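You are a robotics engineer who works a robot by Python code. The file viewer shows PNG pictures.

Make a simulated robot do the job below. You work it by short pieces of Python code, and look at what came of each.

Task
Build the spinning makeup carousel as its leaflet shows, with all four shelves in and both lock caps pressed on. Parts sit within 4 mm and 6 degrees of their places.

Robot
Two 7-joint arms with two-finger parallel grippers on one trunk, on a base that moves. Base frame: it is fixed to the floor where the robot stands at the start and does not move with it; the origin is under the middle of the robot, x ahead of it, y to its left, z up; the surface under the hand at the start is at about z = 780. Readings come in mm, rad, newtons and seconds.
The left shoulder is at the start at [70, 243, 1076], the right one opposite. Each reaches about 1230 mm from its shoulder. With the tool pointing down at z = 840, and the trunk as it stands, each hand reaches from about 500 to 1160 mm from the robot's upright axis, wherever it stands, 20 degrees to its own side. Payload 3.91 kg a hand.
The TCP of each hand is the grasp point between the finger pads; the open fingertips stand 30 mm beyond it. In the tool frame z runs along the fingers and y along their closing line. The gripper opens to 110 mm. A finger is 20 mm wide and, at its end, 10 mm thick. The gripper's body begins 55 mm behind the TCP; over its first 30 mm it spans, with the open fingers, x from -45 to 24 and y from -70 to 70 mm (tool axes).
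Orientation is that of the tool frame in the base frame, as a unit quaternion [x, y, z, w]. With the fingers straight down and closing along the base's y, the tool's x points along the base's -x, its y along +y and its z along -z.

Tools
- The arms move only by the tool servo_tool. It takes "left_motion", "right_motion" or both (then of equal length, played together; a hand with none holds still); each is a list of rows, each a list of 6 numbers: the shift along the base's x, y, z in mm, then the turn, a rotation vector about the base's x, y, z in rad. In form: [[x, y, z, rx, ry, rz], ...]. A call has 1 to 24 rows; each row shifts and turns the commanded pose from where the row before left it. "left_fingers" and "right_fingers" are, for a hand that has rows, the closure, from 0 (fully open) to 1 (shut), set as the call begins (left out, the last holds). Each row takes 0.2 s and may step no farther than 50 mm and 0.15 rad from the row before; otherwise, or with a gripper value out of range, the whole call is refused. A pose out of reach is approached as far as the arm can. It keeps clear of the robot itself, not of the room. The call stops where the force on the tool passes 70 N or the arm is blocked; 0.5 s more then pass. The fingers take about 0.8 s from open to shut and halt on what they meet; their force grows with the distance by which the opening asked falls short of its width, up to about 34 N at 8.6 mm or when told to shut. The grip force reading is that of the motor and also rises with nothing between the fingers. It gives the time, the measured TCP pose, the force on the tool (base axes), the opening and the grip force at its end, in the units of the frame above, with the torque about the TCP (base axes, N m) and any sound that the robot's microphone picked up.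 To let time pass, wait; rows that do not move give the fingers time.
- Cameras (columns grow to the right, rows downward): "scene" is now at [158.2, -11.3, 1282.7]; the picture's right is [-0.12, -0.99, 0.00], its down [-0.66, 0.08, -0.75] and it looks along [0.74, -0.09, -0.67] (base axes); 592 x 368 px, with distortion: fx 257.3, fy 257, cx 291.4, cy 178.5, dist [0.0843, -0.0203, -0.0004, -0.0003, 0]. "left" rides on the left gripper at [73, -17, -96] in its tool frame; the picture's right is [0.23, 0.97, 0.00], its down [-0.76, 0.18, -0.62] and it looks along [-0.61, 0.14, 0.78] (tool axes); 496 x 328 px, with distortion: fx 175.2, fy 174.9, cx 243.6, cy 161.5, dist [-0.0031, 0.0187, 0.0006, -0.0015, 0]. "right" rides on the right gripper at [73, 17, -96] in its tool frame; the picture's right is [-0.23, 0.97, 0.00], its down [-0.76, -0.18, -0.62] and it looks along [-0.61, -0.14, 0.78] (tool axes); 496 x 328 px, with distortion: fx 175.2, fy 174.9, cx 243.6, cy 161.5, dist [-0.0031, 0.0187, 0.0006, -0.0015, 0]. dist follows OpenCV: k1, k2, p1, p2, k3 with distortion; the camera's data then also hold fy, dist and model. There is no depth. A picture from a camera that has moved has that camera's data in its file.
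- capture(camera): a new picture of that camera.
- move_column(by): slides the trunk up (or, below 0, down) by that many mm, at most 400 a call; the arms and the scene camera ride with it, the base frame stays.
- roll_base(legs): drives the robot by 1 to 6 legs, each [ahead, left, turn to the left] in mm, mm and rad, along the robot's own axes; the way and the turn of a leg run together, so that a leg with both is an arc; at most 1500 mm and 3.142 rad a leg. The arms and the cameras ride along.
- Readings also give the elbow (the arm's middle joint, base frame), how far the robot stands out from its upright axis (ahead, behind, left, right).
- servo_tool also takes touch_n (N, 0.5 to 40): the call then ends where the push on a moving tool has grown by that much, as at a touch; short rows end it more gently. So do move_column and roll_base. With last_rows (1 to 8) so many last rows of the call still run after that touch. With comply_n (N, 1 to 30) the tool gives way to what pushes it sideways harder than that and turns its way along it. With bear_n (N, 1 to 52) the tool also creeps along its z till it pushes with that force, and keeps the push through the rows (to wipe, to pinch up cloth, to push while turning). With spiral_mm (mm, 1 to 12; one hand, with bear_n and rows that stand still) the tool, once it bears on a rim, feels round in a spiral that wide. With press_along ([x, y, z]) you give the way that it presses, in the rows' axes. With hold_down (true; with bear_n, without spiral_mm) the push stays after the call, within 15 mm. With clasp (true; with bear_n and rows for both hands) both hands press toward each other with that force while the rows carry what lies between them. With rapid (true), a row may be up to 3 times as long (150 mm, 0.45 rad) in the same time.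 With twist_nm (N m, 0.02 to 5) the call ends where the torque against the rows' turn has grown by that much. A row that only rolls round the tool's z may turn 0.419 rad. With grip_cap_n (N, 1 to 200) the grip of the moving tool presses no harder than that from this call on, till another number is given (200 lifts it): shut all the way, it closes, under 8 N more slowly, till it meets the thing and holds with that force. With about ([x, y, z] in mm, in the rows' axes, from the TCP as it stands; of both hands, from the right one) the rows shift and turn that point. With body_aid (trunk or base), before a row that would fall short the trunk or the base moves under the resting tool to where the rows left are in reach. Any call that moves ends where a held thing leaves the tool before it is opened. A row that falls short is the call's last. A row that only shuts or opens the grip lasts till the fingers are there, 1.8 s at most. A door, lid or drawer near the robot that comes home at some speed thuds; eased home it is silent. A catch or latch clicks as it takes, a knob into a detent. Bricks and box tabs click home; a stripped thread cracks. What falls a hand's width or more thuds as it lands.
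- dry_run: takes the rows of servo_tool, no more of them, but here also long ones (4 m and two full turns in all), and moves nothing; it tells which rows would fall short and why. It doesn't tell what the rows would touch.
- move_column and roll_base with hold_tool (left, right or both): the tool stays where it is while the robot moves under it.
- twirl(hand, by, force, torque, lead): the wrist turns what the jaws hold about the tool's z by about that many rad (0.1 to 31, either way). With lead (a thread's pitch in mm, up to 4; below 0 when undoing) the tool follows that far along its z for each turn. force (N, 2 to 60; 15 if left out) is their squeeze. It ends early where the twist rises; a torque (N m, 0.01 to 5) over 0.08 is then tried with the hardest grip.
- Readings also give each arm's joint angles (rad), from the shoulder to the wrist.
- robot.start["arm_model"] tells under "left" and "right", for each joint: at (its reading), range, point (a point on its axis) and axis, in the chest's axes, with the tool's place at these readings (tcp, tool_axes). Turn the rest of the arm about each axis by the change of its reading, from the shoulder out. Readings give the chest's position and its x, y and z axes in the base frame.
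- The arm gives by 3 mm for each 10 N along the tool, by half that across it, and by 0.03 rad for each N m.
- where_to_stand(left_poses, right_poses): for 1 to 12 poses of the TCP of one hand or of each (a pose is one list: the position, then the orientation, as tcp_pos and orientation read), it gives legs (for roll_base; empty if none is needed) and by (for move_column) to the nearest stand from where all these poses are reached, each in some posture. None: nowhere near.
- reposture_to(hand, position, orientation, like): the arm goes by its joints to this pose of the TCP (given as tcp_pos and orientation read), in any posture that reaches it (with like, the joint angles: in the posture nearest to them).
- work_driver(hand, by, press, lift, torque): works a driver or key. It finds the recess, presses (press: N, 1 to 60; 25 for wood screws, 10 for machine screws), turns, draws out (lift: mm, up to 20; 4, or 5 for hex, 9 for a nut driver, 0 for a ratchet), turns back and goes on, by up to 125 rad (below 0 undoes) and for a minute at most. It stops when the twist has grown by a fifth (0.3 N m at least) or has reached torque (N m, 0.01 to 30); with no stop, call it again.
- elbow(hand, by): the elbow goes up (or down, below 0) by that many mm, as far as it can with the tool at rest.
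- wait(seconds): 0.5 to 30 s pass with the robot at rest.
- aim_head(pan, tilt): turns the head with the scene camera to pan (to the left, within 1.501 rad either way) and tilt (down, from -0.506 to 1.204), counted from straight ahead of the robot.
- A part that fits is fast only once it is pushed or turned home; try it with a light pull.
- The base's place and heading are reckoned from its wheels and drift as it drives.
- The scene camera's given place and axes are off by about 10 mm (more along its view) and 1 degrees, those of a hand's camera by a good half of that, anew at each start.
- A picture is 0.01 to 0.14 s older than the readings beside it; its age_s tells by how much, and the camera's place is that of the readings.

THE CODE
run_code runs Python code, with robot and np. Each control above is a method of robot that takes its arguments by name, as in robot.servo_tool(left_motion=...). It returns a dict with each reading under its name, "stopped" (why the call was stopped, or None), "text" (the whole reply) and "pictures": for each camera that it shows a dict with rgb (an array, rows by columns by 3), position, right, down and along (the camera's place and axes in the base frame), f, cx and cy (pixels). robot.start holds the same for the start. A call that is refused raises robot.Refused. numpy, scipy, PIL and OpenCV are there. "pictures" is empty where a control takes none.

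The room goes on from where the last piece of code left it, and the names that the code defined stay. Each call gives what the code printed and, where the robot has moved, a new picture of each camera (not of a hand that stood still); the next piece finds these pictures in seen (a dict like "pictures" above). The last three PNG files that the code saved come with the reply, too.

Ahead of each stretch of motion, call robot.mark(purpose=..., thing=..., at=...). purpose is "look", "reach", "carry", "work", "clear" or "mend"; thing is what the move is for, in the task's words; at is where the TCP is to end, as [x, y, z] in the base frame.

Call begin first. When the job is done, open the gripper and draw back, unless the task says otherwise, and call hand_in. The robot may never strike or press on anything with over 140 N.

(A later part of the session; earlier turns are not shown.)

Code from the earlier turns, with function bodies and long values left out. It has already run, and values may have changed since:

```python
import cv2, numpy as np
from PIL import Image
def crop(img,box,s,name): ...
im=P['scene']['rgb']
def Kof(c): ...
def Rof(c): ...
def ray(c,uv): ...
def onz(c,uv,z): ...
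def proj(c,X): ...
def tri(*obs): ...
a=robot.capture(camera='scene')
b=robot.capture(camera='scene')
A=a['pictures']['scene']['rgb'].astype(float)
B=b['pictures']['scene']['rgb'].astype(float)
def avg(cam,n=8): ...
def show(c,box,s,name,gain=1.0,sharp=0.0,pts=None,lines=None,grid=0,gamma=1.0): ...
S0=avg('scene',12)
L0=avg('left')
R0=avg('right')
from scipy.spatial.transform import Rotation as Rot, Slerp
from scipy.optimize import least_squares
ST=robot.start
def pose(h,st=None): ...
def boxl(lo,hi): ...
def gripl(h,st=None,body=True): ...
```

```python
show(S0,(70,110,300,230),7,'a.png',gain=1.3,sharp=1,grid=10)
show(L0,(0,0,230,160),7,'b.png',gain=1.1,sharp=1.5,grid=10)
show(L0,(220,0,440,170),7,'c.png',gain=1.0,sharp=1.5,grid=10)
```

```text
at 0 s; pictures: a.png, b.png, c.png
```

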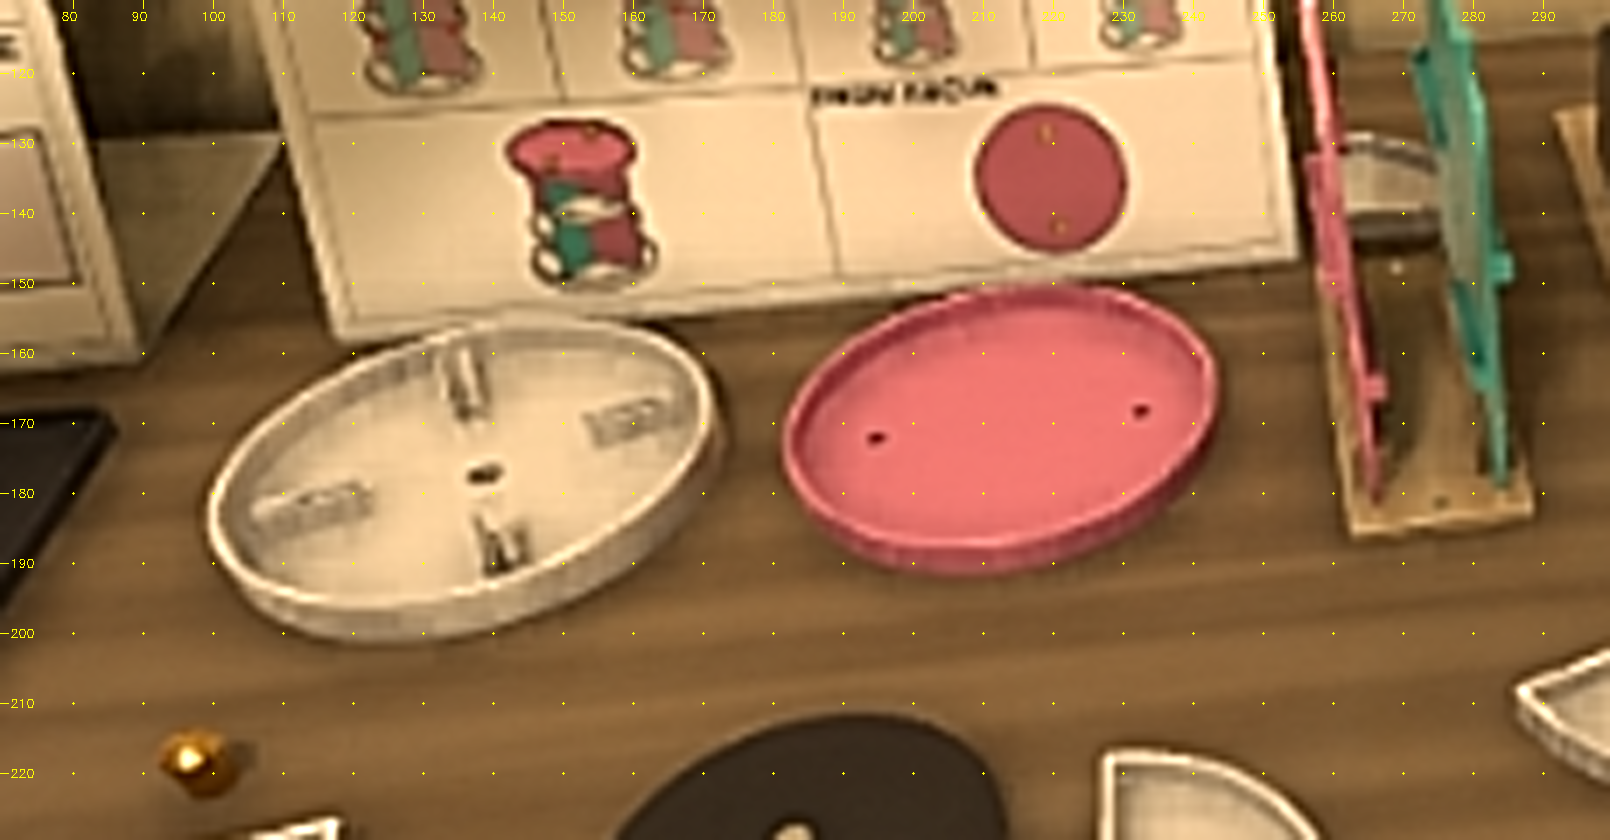

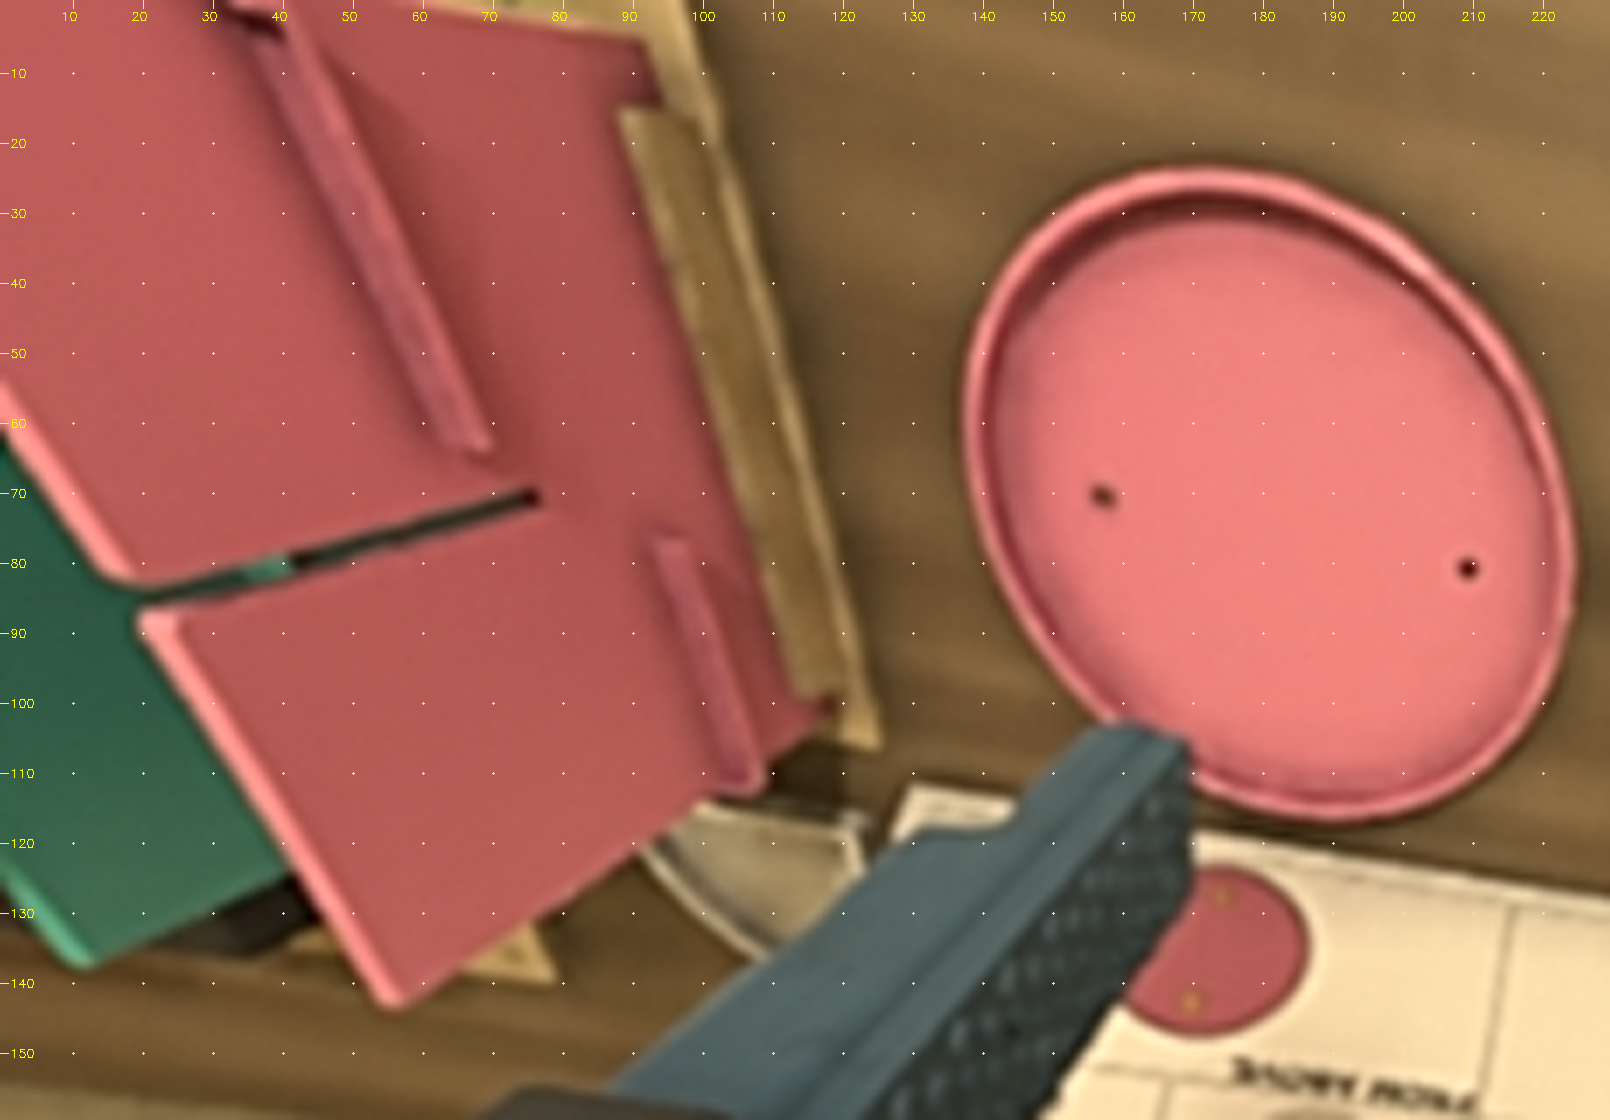

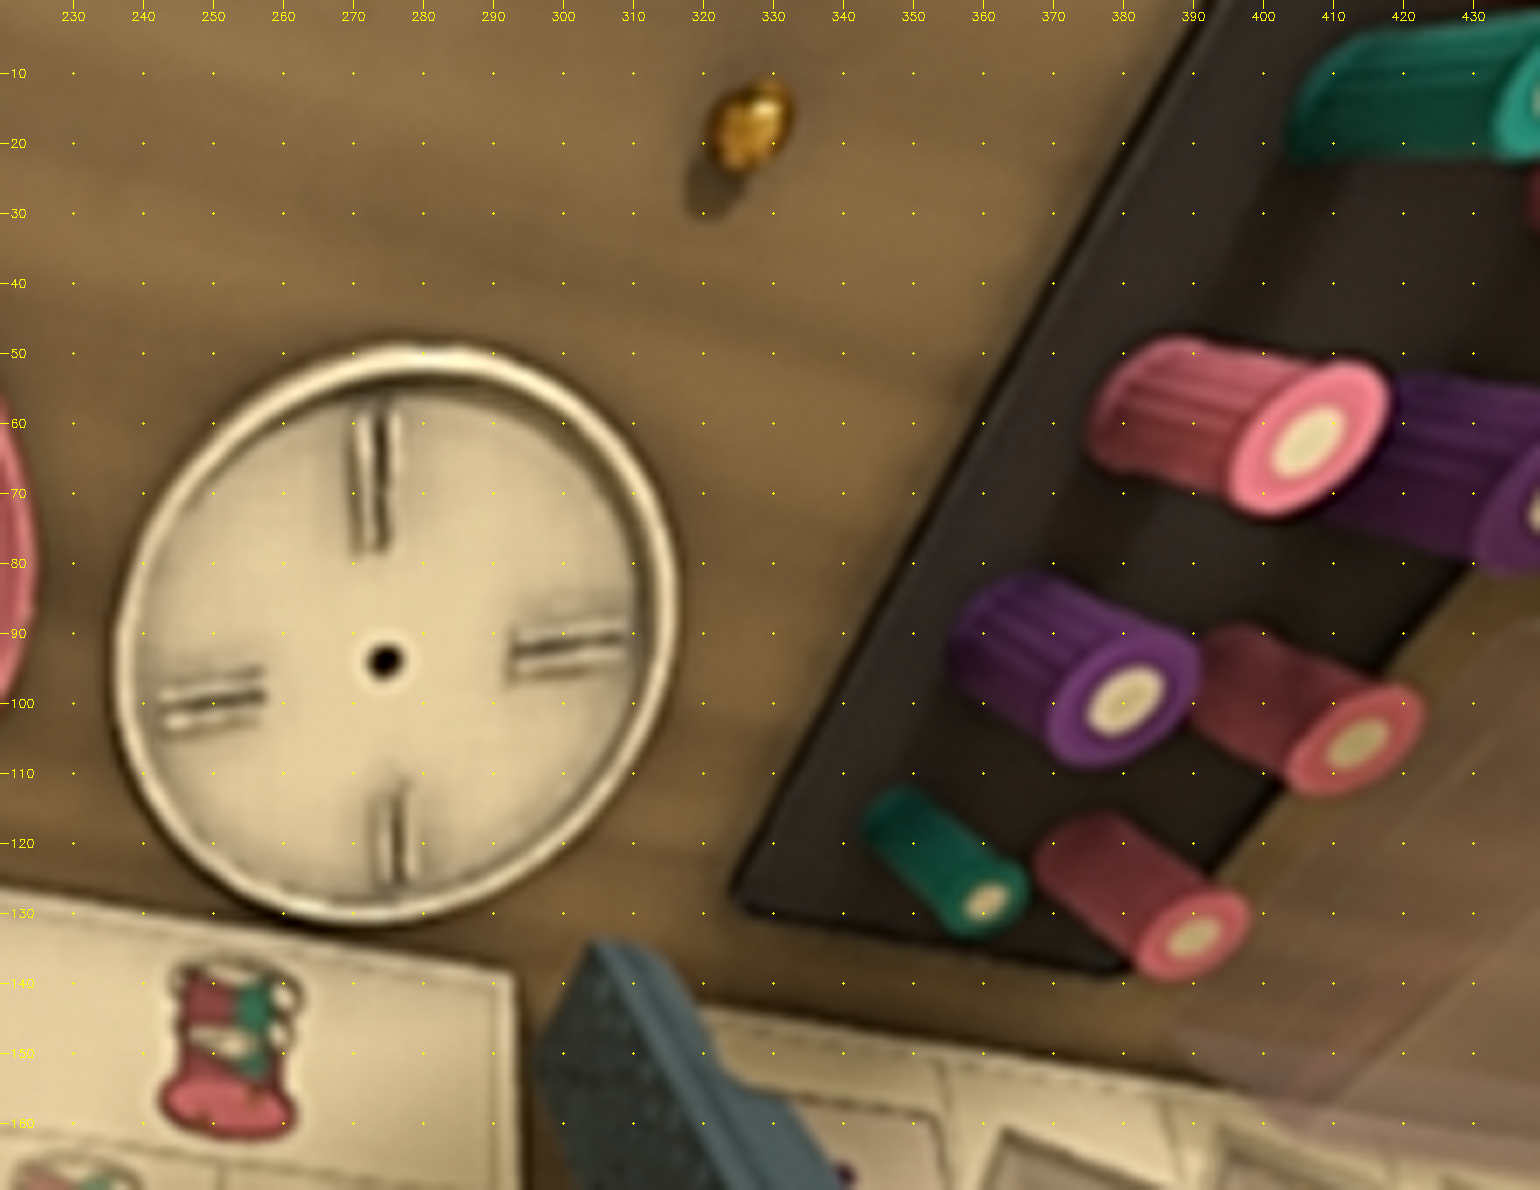

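```python
show(S0,(270,85,440,185),9,'a.png',gain=1.3,sharp=1,grid=10)
show(R0,(110,0,496,170),4,'b.png',gain=1.1,sharp=.5,grid=10)
show(S0,(0,150,130,280),8,'c.png',gain=1.3,sharp=1,grid=10)
```

```text
at 0 s; pictures: a.png, b.png, c.png
```

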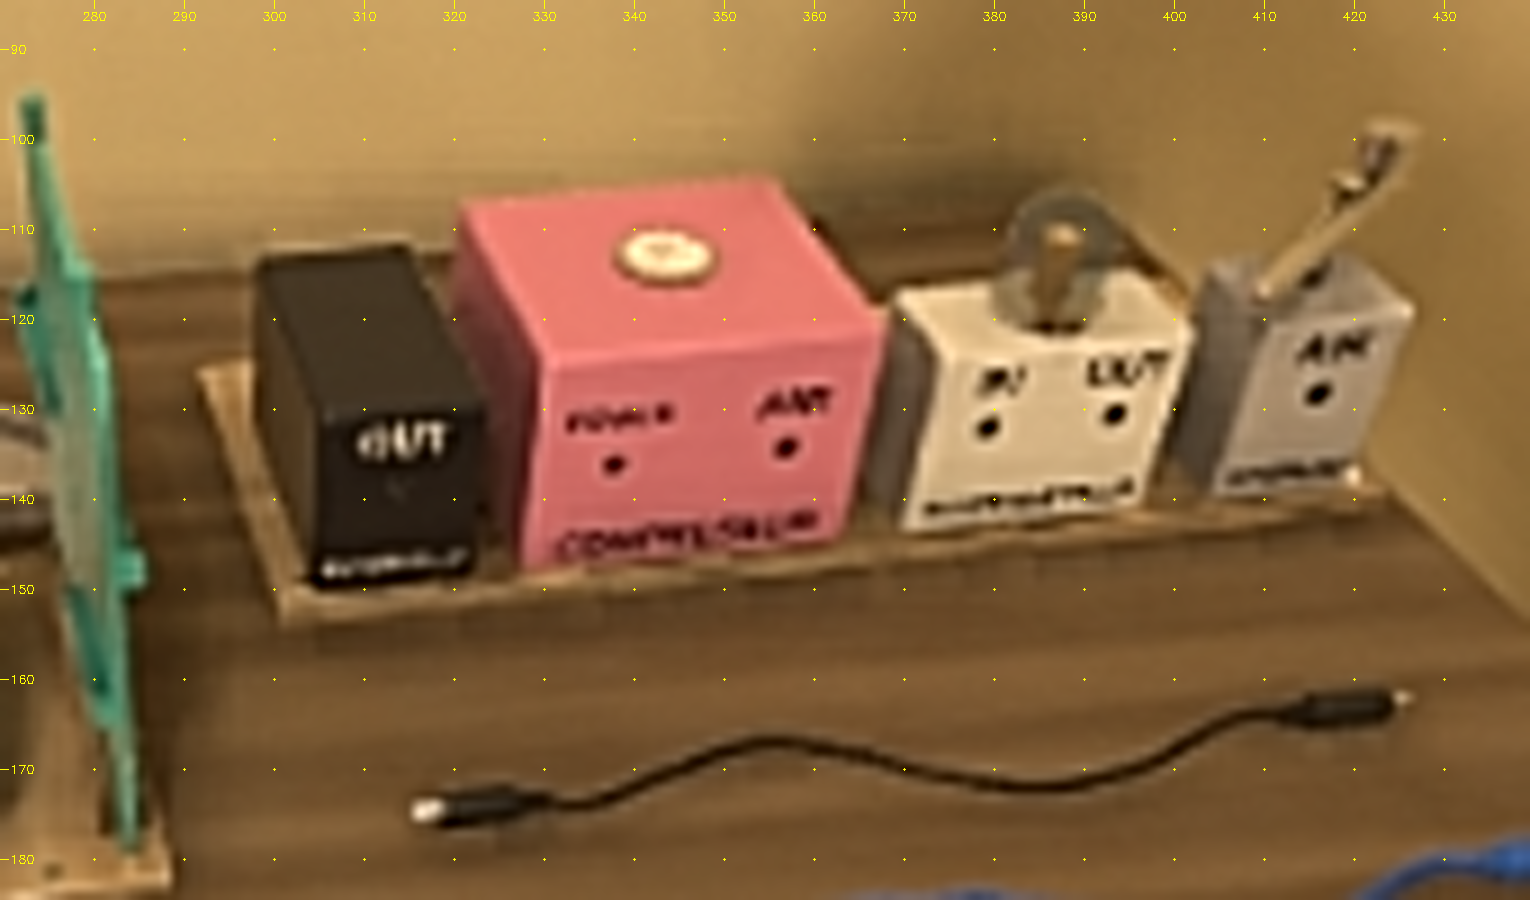

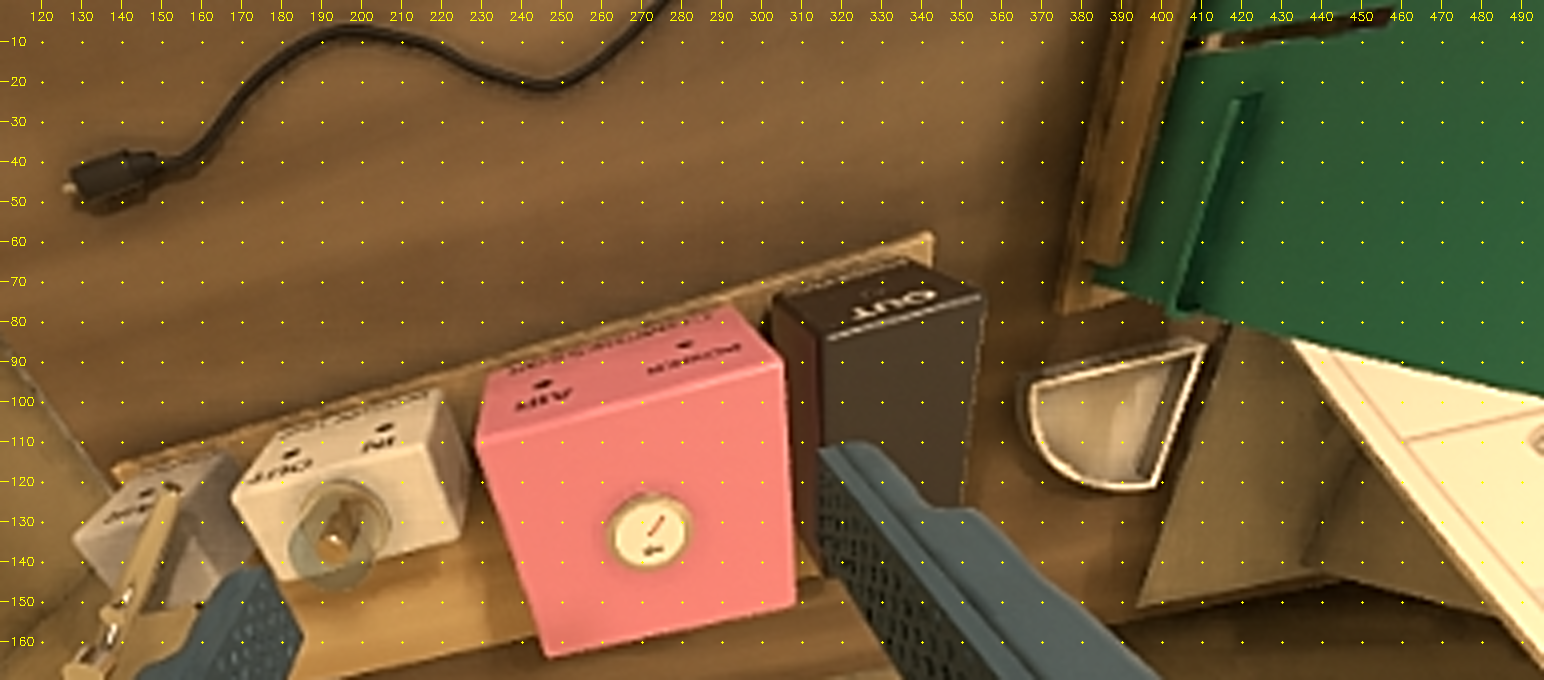

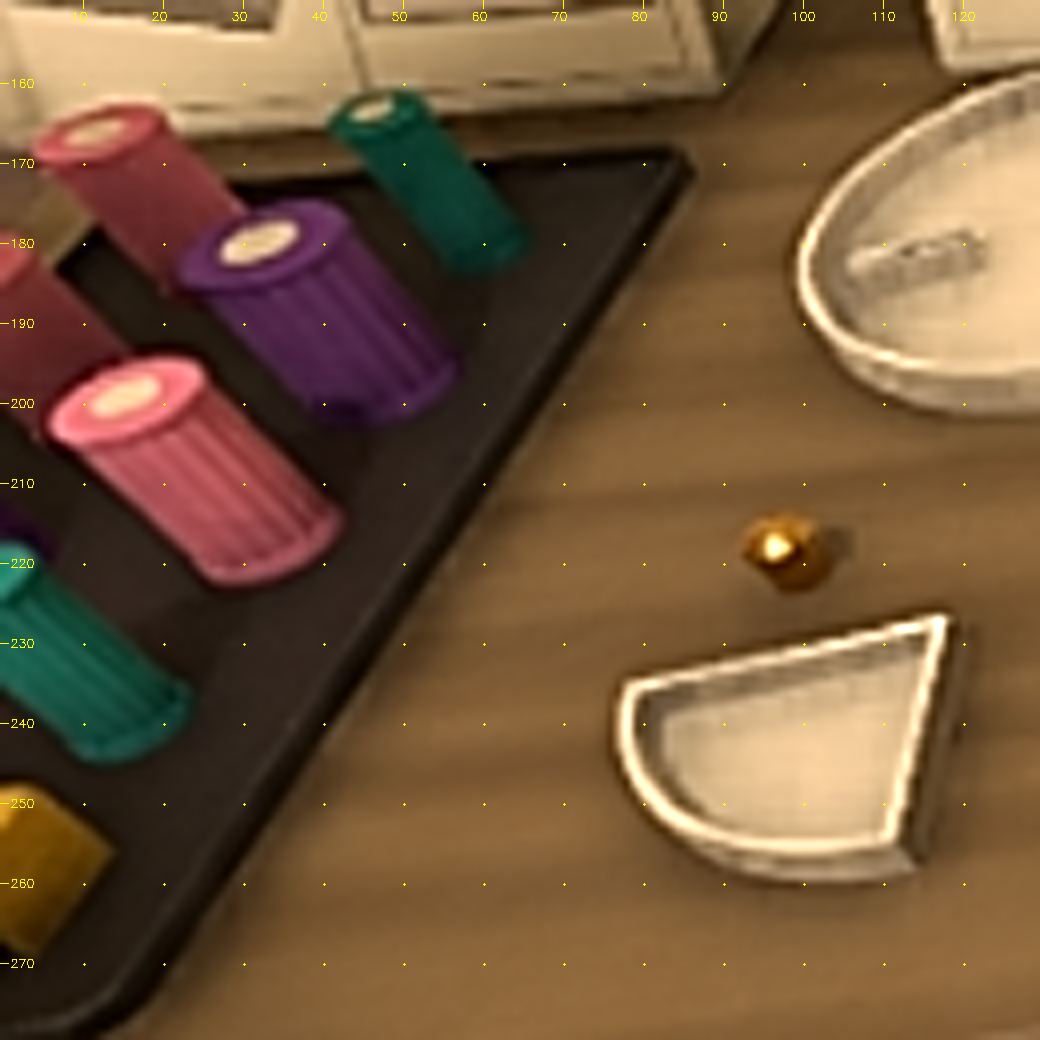

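```python
V={}   # name -> (cam, nominal picture, state)
OBS=[] # (view, point, uv, sigma)
D={'scene':np.zeros(6),'left':np.zeros(6),'right':np.zeros(6)}
PT={}
def addv(n,cam,pic,st): V[n]=(cam,pic,{k:v for k,v in st.items() if k not in('pictures','arm_model')})
def corr(c,d):
    R=Rof(c); U,_,Wt=np.linalg.svd(R);R=U@Wt
    R2=Rot.from_rotvec(d[3:]/1000).as_matrix().T@R
    o=dict(c);o['position']=np.array(c['position'])+d[:3]@R;o['right'],o['down'],o['along']=R2;return o
def C(n): return corr(V[n][1],D[V[n][0]])
def px(o,s,u,v): return (o[0]+(u+.5)/s-.5,o[1]+(v+.5)/s-.5)
def ob(view,o,s,sig=.4,**k):
    global OBS
    for n,(u,v) in k.items():
        OBS=[x for x in OBS if not(x[0]==view and x[1]==n)]
        OBS.append((view,n,np.array(px(o,s,u,v)),sig))
def fproj(c,X):
    Xc=(np.asarray(X,float).reshape(-1,3)-c['position'])@Rof(c).T
    x=Xc[:,0]/Xc[:,2];y=Xc[:,1]/Xc[:,2];k1,k2,p1,p2,k3=c['dist'];r=x*x+y*y;g=1+k1*r+k2*r*r
    return np.c_[(x*g+2*p1*x*y+p2*(r+2*x*x))*c['f']+c['cx'],(y*g+p1*(r+2*y*y)+2*p2*x*y)*c['fy']+c['cy']]
def world(view,n,pt):
    st=V[view][2]
    if n[:2] in('L_','R_'):
        h='left' if n[0]=='L' else 'right';p,R=pose(h,st);w=st[h+'_gripper_width']/2;k=n[2:]
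        if k[0]=='s':
            a=pt['scrA'];b=pt['scrB'];t=[a[0],[-b[0],-a[1],a[1],b[0]][int(k[1])],a[2]]
        elif k[0]=='t': t=[{'p':10,'m':-10}[k[1]],{'p':w,'m':-w}[k[2]],30]
        elif k[0]=='c': t=[0,{'p':w+5,'m':-w-5}[k[1]],30]
        return p+R@np.array(t)
    return pt[n]
EXTRA=[]
def BA(verbose=True):
    names=sorted({o[1] for o in OBS if o[1][:2] not in('L_','R_')})
    names=[n for n in names if sum(o[1]==n for o in OBS)>1]
    for n in names:
        if n not in PT: PT[n]=tri(*[(C(o[0]),o[2]) for o in OBS if o[1]==n])[0]
    PT.setdefault('scrA',np.array([22.,25,-62]));PT.setdefault('scrB',np.array([45.,0,0]))
    names+=['scrA','scrB']
    use=[o for o in OBS if o[1] in names or o[1][:2] in('L_','R_')]
    vs=sorted({o[0] for o in use});by={v:[o for o in use if o[0]==v] for v in vs}
    cams=['scene','left','right']
    pr=np.array([8,8,14,14,14,14]+[4,4,6,9,9,9]*2,float)
    def f(x):
        d={c:x[6*i:6*i+6] for i,c in enumerate(cams)};pt={n:x[18+3*i:21+3*i] for i,n in enumerate(names)}
        r=[]
        for v in vs:
            c=corr(V[v][1],d[V[v][0]])
            e=fproj(c,[world(v,o[1],pt) for o in by[v]])-np.array([o[2] for o in by[v]])
            r.append((e/np.array([o[3] for o in by[v]])[:,None]).ravel())
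        r.append(x[:18]/pr);r.append(pt['scrB'][1:])
        for g in EXTRA: r.append(np.atleast_1d(g(pt)))
        return np.concatenate(r)
    x0=np.concatenate([D[c] for c in cams]+[PT[n] for n in names])
    s=least_squares(f,x0,loss='soft_l1',f_scale=2)
    sd=np.sqrt(np.diag(np.linalg.pinv(s.jac.T@s.jac)))
    for i,c in enumerate(cams): D[c]=s.x[6*i:6*i+6].copy();print(c,D[c],'+-',sd[6*i:6*i+6])
    for i,n in enumerate(names):
        PT[n]=s.x[18+3*i:21+3*i].copy()
        if verbose: print(n,PT[n],'+-',sd[18+3*i:21+3*i])
    for v in vs:
        e=fproj(C(v),[world(v,o[1],PT) for o in by[v]])-np.array([o[2] for o in by[v]])
        print(v,'rms %.2f'%np.sqrt((e**2).mean()),[(o[1],np.round(q,1).tolist()) for o,q in zip(by[v],e) if np.hypot(*q)>2.2*o[3]])
addv('S0','scene',S0,ST);addv('L0','left',L0,ST);addv('R0','right',R0,ST)
ob('L0',(20,80),4,.6,L_s0=(330,416),L_s1=(611,455),L_s2=(1176,535),L_s3=(1371,562))
ob('L0',(0,0),7,.8,L_tpm=(1190,738),L_tmm=(1193,893))
ob('L0',(220,0),7,.8,L_tpp=(592,936),L_tmp=(533,1060))
ob('R0',(50,90),4,.6,R_s0=(217,617),R_s1=(434,586),R_s2=(1038,506),R_s3=(1337,470))
ob('R0',(110,0),4,.8,R_tpm=(266,564),R_tmm=(305,638),R_tpp=(818,449))
ob('S0',(40,0),10,.4,L_s3=(257,343),L_s2=(398,345),L_s1=(724,348),L_s0=(854,350))
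ob('S0',(40,0),10,.7,L_tpp=(520,872),L_tmp=(560,832))
ob('S0',(340,0),10,.4,R_s3=(271,392),R_s2=(360,385),R_s1=(572,375),R_s0=(658,370))
ob('S0',(340,0),10,.8,R_tpp=(138,796),R_tpm=(545,770))
ob('S0',(70,110),7,.4,whole=(484,474),ph1=(877,438),ph2=(1142,411),lfA=(336,342),lfB=(1299,260),lfd1=(1060,226),lfd2=(1047,132),lfx1=(838,275),lfx2=(806,88))
ob('L0',(0,0),7,.4,ph1=(1468,569),ph2=(1103,496),lfB=(910,785),lfd1=(1221,895),lfd2=(1190,1002),lfx1=(1515,903),brdF=(556,982))
ob('L0',(220,0),7,.4,whole=(384,661),lfA=(514,974),ro1=(986,902),ro2=(1126,701),ro3=(1307,441),ro4=(1194,937))
ob('S0',(0,150),8,.4,ro1=(372,111),ro2=(260,242),ro3=(127,397),ro4=(97,132))
ob('S0',(270,85),9,.4,j1=(613,464),j2=(786,447),j3=(988,427),j4=(1115,413),j5=(1318,393),gauge=(666,255),plug=(1402,698),brdF=(198,372),brdN=(281,607))
ob('R0',(110,0),4,.4,j1=(684,344),j2=(543,384),j3=(385,428),j4=(292,453),j5=(147,493),gauge=(650,532),plug=(68,187),brdN=(934,235))
ob('S0',(270,85),9,.7,pb1=(460,203),pb2=(772,178))
ob('R0',(110,0),4,.7,pb1=(797,604),pb2=(548,659))
BA()
```

```text
scene [-0.05 -9.12  6.31 -0.6  16.53  9.43] +- [2.71 3.37 1.48 5.38 3.05 2.4 ]
left [ 4.28  6.27 -1.29 -3.02  0.76  4.39] +- [0.32 0.78 0.59 5.19 2.64 2.5 ]
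right [-0.3  -0.05  1.05 -0.59  2.58 -0.68] +- [0.36 0.79 0.59 5.82 3.23 2.7 ]
brdF [1018.56 -131.17  786.74] +- [3.64 1.87 2.89]
brdN [ 847.44 -138.57  787.23] +- [2.06 0.98 2.11]
gauge [ 915.1  -288.4   881.35] +- [2.11 0.89 2.25]
j1 [ 854.64 -259.45  833.13] +- [1.8  0.85 2.16]
j2 [ 857.31 -323.04  833.56] +- [1.83 0.96 2.25]
j3 [ 860.57 -399.27  833.34] +- [1.93 1.35 2.42]
j4 [ 861.84 -446.5   834.26] +- [1.99 1.68 2.49]
j5 [ 865.38 -525.22  833.49] +- [2.14 2.28 2.57]
lfA [888.93 429.4  782.33] +- [3.15 2.68 3.77]
lfB [906.16   8.52 782.28] +- [2.77 1.26 2.75]
lfd1 [913.13 118.93 804.35] +- [2.72 1.02 2.74]
lfd2 [934.21 119.49 842.12] +- [2.77 1.02 2.6 ]
lfx1 [899.11 219.54 793.96] +- [2.79 1.2  3.09]
pb1 [ 971.45 -224.64  878.33] +- [3.63 1.43 3.53]
pb2 [ 978.87 -348.4   876.82] +- [4.67 1.95 4.46]
ph1 [791.03 189.96 783.63] +- [2.   0.88 2.48]
ph2 [795.58  80.52 783.45] +- [2.05 0.89 2.33]
plug [ 744.74 -509.    786.47] +- [1.72 1.66 2.25]
ro1 [797.99 538.65 844.23] +- [2.19 3.06 2.84]
ro2 [732.57 534.98 845.43] +- [1.76 2.57 2.36]
ro3 [667.79 532.18 845.2 ] +- [1.6  2.19 2.01]
ro4 [793.81 610.   846.  ] +- [2.27 3.65 2.86]
whole [784.79 339.24 785.91] +- [2.04 1.5  2.76]
scrA [ 22.45  25.14 -62.45] +- [0.66 0.19 0.54]
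scrB [45.81  0.    0.  ] +- [0.31 1.   1.  ]
L0 rms 0.28 []
R0 rms 0.15 []
S0 rms 0.28 []
at 0 s; pictures: none, as the robot has not moved
```

```python
from scipy.ndimage import map_coordinates, gaussian_filter1d
def circ(x,y,z,r,a0=0,a1=360,n=73):
    a=np.radians(np.linspace(a0,a1,n));return np.c_[x+r*np.cos(a),y+r*np.sin(a),np.full(n,float(z))]
def seg(a,b,n=12): return np.linspace(np.array(a,float),np.array(b,float),n)
def find(c,X,mode,rng):
    img=c['f32'] if 'f32' in c else c['rgb'].astype(np.float32)
    uv=fproj(c,X);t=np.gradient(uv,axis=0);t/=np.linalg.norm(t,axis=1)[:,None];nn=np.c_[-t[:,1],t[:,0]]
    s=np.arange(-rng,rng+.01,.1)
    Q=uv[:,None]+s[None,:,None]*nn[:,None]
    pr=np.stack([map_coordinates(img[...,k],[Q[...,1],Q[...,0]],order=3,mode='nearest') for k in range(3)],-1)
    if mode=='ridge': sc=gaussian_filter1d(pr.mean(-1),4,axis=1,mode='nearest')
    elif mode=='dark': sc=-gaussian_filter1d(pr.mean(-1),4,axis=1,mode='nearest')
    elif mode=='edge': sc=np.linalg.norm(gaussian_filter1d(pr,3,axis=1,order=1,mode='nearest'),axis=-1)
    else: sc=np.abs(gaussian_filter1d(pr@np.array(mode,float),3,axis=1,order=1,mode='nearest'))
    i=sc.argmax(1);H,W=img.shape[:2]
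    q=uv+s[i][:,None]*nn
    ok=(i>2)&(i<len(s)-3)&(q[:,0]>2)&(q[:,0]<W-3)&(q[:,1]>2)&(q[:,1]<H-3)
    return q,nn,ok
def fit(model,p0,rngs=(3,2,1.5),prior=None,quiet=False):
    # model(p)-> list of (cam, X, mode)
    p=np.array(p0,float)
    for rng in rngs:
        F=[find(c,X,m,rng) for c,X,m in model(p)]
        def f(p):
            r=[(((fproj(c,X)-q)*nn).sum(1))[ok] for (c,X,m),(q,nn,ok) in zip(model(p),F)]
            if prior: r.append(np.atleast_1d(prior(p)))
            return np.concatenate(r)
        s=least_squares(f,p,loss='cauchy',f_scale=.4);p=s.x
    r=f(p)
    if not quiet: print('fit',p,'med %.2f n %d'%(np.median(np.abs(r)),len(r)),'sd',.3*np.sqrt(np.diag(np.linalg.pinv(s.jac.T@s.jac))))
    return p
s0,l0,r0=C('S0'),C('L0'),C('R0')
wt=fit(lambda p:[(s0,circ(*p),'ridge'),(l0,circ(*p),'ridge')],[785,339,802,87])
pk=fit(lambda p:[(s0,circ(*p),'ridge'),(l0,circ(*p),'ridge')],[793,135,797,87])
print(onz(s0,[(154,242),(214,229),(193,211.5),(173,259)],790))
bs=fit(lambda p:[(s0,circ(p[0],p[1],790,p[2]),'edge')],[552,186,72],rngs=(4,3,2))
print('pink corners',tri((s0,(254.3,96.7)),(l0,(55.5,143))),tri((s0,(256.5,110)),(l0,(21.5,87.5))))
print('green',tri((s0,(273.2,95)),(l0,(11,137))))
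show(s0,(70,140,340,280),6,'a.png',gain=1.3,sharp=1,lines=[circ(*wt),circ(*pk),circ(wt[0],wt[1],780,wt[3]+2),circ(pk[0],pk[1],780,pk[3]+2),circ(bs[0],bs[1],790,bs[2])])
show(s0,(145,200,275,270),12,'b.png',gain=1.3,sharp=1,gamma=.6,grid=10)
```

```text
fit [784.08 339.33 799.87  85.02] med 0.19 n 146 sd [0.18 0.16 0.36 0.11]
fit [792.27 135.83 796.42  84.95] med 0.10 n 131 sd [0.15 0.11 0.28 0.1 ]
[[548.64 240.34 790.  ]
 [565.82 114.38 790.  ]
 [627.96 170.34 790.  ]
 [499.12 190.97 790.  ]]
fit [564.42 180.55  64.85] med 0.13 n 73 sd [0.22 0.18 0.14]
pink corners (array([882.38,  -4.3 , 966.45]), [array([-0.1,  0.2]), array([-0.4,  0.3])]) (array([802.41,  -7.29, 965.85]), [array([-0.1,  0.3]), array([-0.9,  0.3])])
green (array([885.86, -57.98, 966.15]), [array([-0.2,  0.6]), array([-1.5,  0.7])])
at 0 s; pictures: a.png, b.png
```

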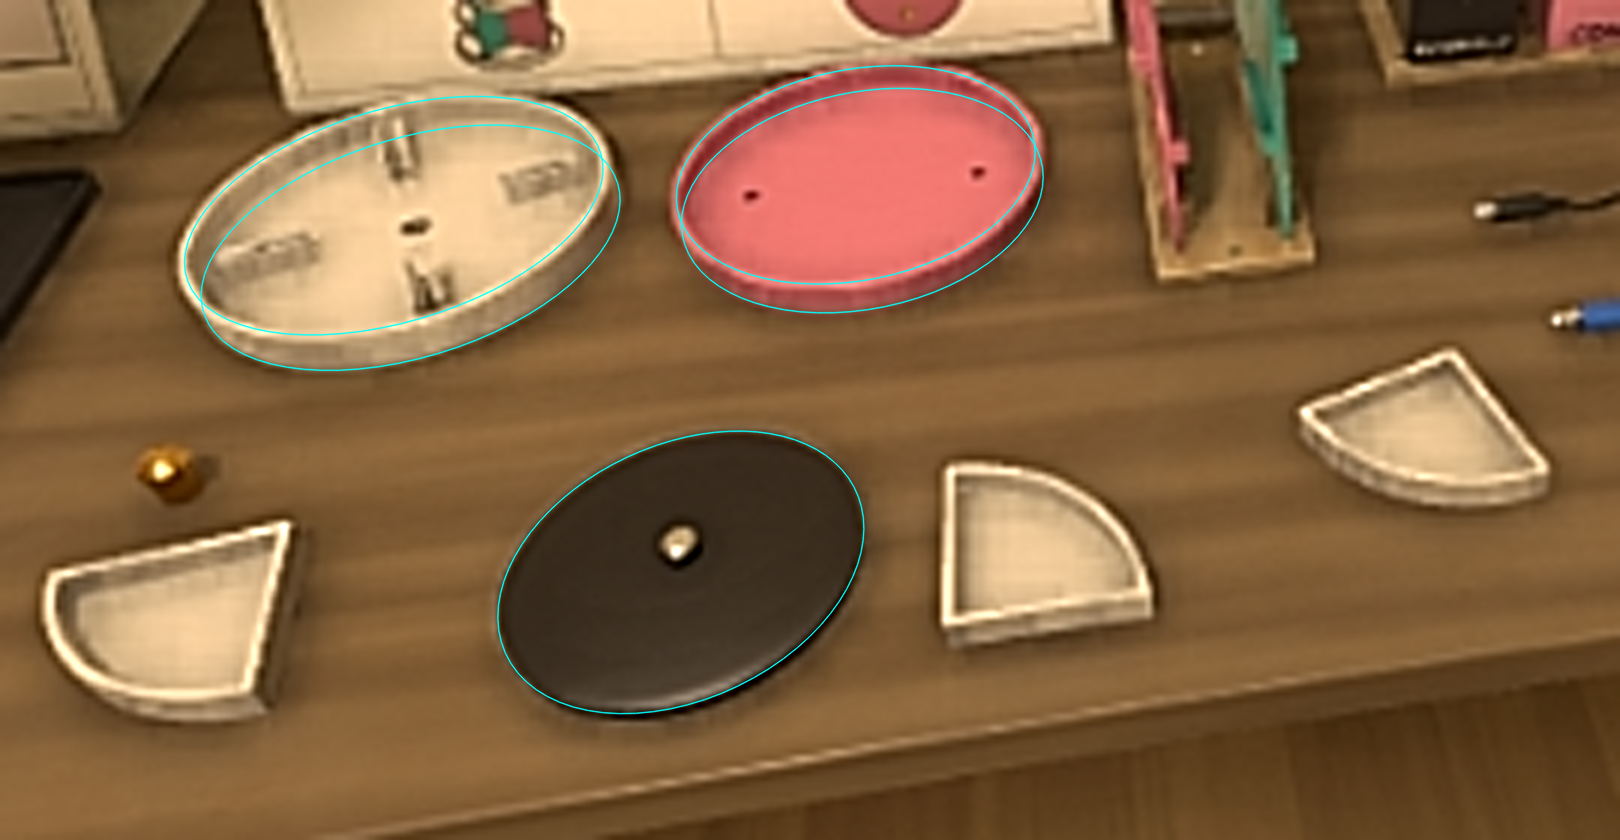

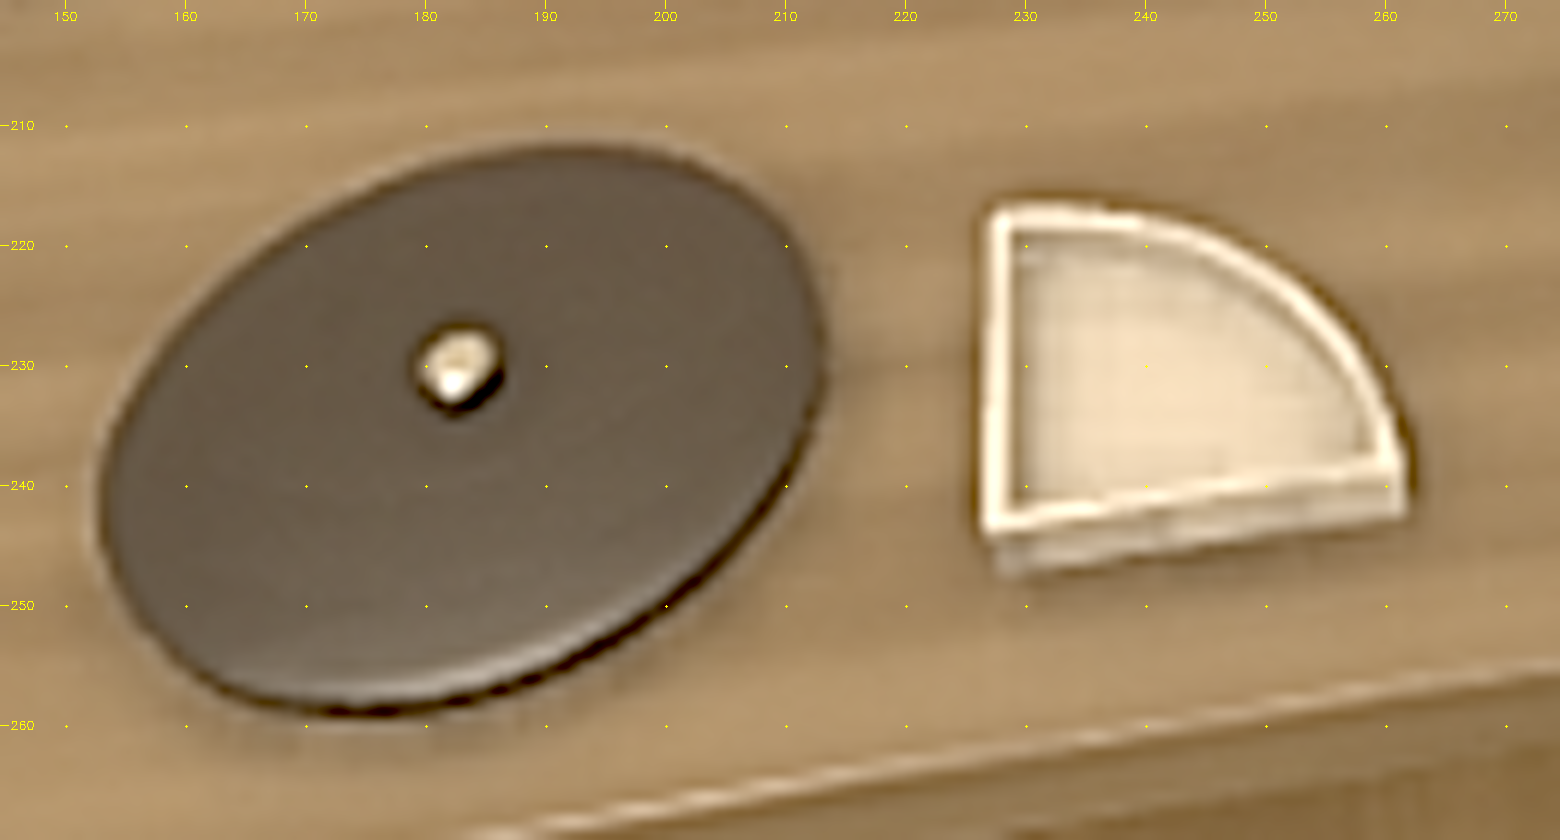

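```python
def Rz(a): return Rot.from_euler('z',a,degrees=True).as_matrix()
def shelfc(x,y,z,a,R=80,e=5,trim=4):
    # (x,y): carousel axis of the shelf; a: direction of bisector; R: mid radius of rim; e: offset of wall middles
    Lx=np.sqrt(R*R-e*e);t=np.degrees(np.arcsin((e+trim)/R))
    L=[seg([e+trim,e,0],[Lx-trim,e,0],16),seg([e,e+trim,0],[e,Lx-trim,0],16),circ(0,0,0,R,t,90-t,24)]
    return [l@Rz(a-45).T+[x,y,z] for l in L]
SH={}
for n,(ap,c1,c2) in {'A':((287,526),(52,578),(253,690)),'B':((948,624),(951,468),(1144,592)),'C':((1452,354),(1305,412),(1545,468))}.items():
    q=onz(s0,[px((70,140),6,*u) for u in (ap,c1,c2)],795)
    d=(q[1]+q[2])/2-q[0];a=np.degrees(np.arctan2(d[1],d[0]));o=q[0]-7*d/np.linalg.norm(d)
    print(n,q,np.linalg.norm(q[1:]-q[0],axis=1))
    SH[n]=fit(lambda p:[(s0,l,'ridge') for l in shelfc(p[0],p[1],795,p[2],p[3],p[4])],[o[0],o[1],a,80,5])
q=onz(r0,[px((110,0),4,*u) for u in ((1202,346),(1033,387),(1152,486))],795);print(q)
d=(q[1]+q[2])/2-q[0];a=np.degrees(np.arctan2(d[1],d[0]));o=q[0]-7*d/np.linalg.norm(d)
SH['D']=fit(lambda p:[(r0,l,'ridge') for l in shelfc(p[0],p[1],795,p[2],p[3],p[4])],[o[0],o[1],a,80,5])
def onplane(c,uv,p0,n):
    d=ray(c,uv);p=np.array(c['position']);n=np.array(n,float)
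    return (p+d*(((np.array(p0)-p)@n)/(d@n))[:,None]).squeeze()
nrm=Rz(2.3)@[0,1,0]
print('pink face');print(onplane(l0,[px((0,0),7,*u) for u in [(540,497),(445,445),(490,450),(655,540),(720,785),(835,705),(645,38),(620,108),(795,697)]],[802,-5.3,900],nrm))
print('green face');print(onplane(r0,[px((110,0),4,*u) for u in [(1395,8),(1393,28),(1263,92),(1200,308),(1092,268),(1140,265)]],[886,-60,900],nrm))
print('channels');q=onz(l0,[px((220,0),7,*u) for u in [(380,412),(378,545),(397,798),(398,882),(165,708),(265,692),(515,652),(622,637)]],793);print(q-[784.3,339.3,0])
print(np.degrees(np.arctan2(q[:,1]-339.3,q[:,0]-784.3)))
L=[]
for n,p in SH.items(): L+=shelfc(p[0],p[1],795,p[2],p[3],p[4],0)+shelfc(p[0],p[1],780,p[2],p[3]+1.5,p[4]-1.5,0)
show(s0,(70,180,340,280),6,'a.png',gain=1.3,sharp=1,lines=L)
show(r0,(350,0,470,140),8,'b.png',gain=1.5,gamma=.8,sharp=.5,lines=L)
print('table edge',onz(s0,[(185,269.5),(274,255),(500,226)],780))
```

```text
A [[598.51 327.99 795.  ]
 [585.75 400.45 795.  ]
 [525.62 313.62 795.  ]] [73.57 74.29]
code10:5: RuntimeWarning: invalid value encountered in sqrt
  Lx=np.sqrt(R*R-e*e);t=np.degrees(np.arcsin((e+trim)/R))
code10:5: RuntimeWarning: invalid value encountered in arcsin
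  Lx=np.sqrt(R*R-e*e);t=np.degrees(np.arcsin((e+trim)/R))
fit [603.52 325.76 144.71  76.38   4.45] med 0.10 n 56 sd [1.46 1.1  0.31 1.68 1.29]
B [[517.28  80.05 795.  ]
 [591.83  82.79 795.  ]
 [521.29   8.25 795.  ]] [74.61 71.91]
fit [515.58  83.9  -42.59  75.38   3.79] med 0.10 n 56 sd [1.75 1.66 0.37 2.2  1.69]
C [[ 627.86 -130.85  795.  ]
 [ 602.63  -62.79  795.  ]
 [ 560.01 -155.95  795.  ]] [72.58 72.34]
fit [ 640.64 -136.24  155.03   82.86    9.81] med 0.09 n 56 sd [3.   1.46 0.37 3.08 2.35]
[[924.96 -12.44 795.  ]
 [926.71 -85.61 795.  ]
 [999.35 -11.79 795.  ]]
fit [920.95  -8.02 -44.53  76.91   4.6 ] med 0.10 n 56 sd [1.29 1.31 0.26 1.69 1.29]
pink face
[[798.26  -5.45 879.78]
 [785.19  -5.98 897.92]
 [787.63  -5.88 887.67]
 [813.81  -4.83 849.95]
 [877.32  -2.27 856.74]
 [875.28  -2.36 796.87]
 [716.5   -8.73 796.22]
 [729.32  -8.22 812.71]
 [866.47  -2.71 814.77]]
green face
[[801.18 -63.41 874.52]
 [805.36 -63.24 876.6 ]
 [817.68 -62.74 841.46]
 [884.81 -60.05 846.04]
 [881.89 -60.16 777.35]
 [875.53 -60.42 807.74]]
channels
[[-67.34 -26.5  793.  ]
 [-33.77 -15.43 793.  ]
 [ 41.86  17.73 793.  ]
 [ 72.19  28.96 793.  ]
 [ 29.44 -67.59 793.  ]
 [ 16.94 -36.85 793.  ]
 [-13.47  38.01 793.  ]
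 [-25.5   69.48 793.  ]]
[-158.52 -155.44   22.96   21.86  -66.46  -65.32  109.52  110.15]
table edge [[ 477.13  165.85  780.  ]
 [ 484.25  -19.22  780.  ]
 [ 498.55 -558.39  780.  ]]
at 0 s; pictures: a.png, b.png
```

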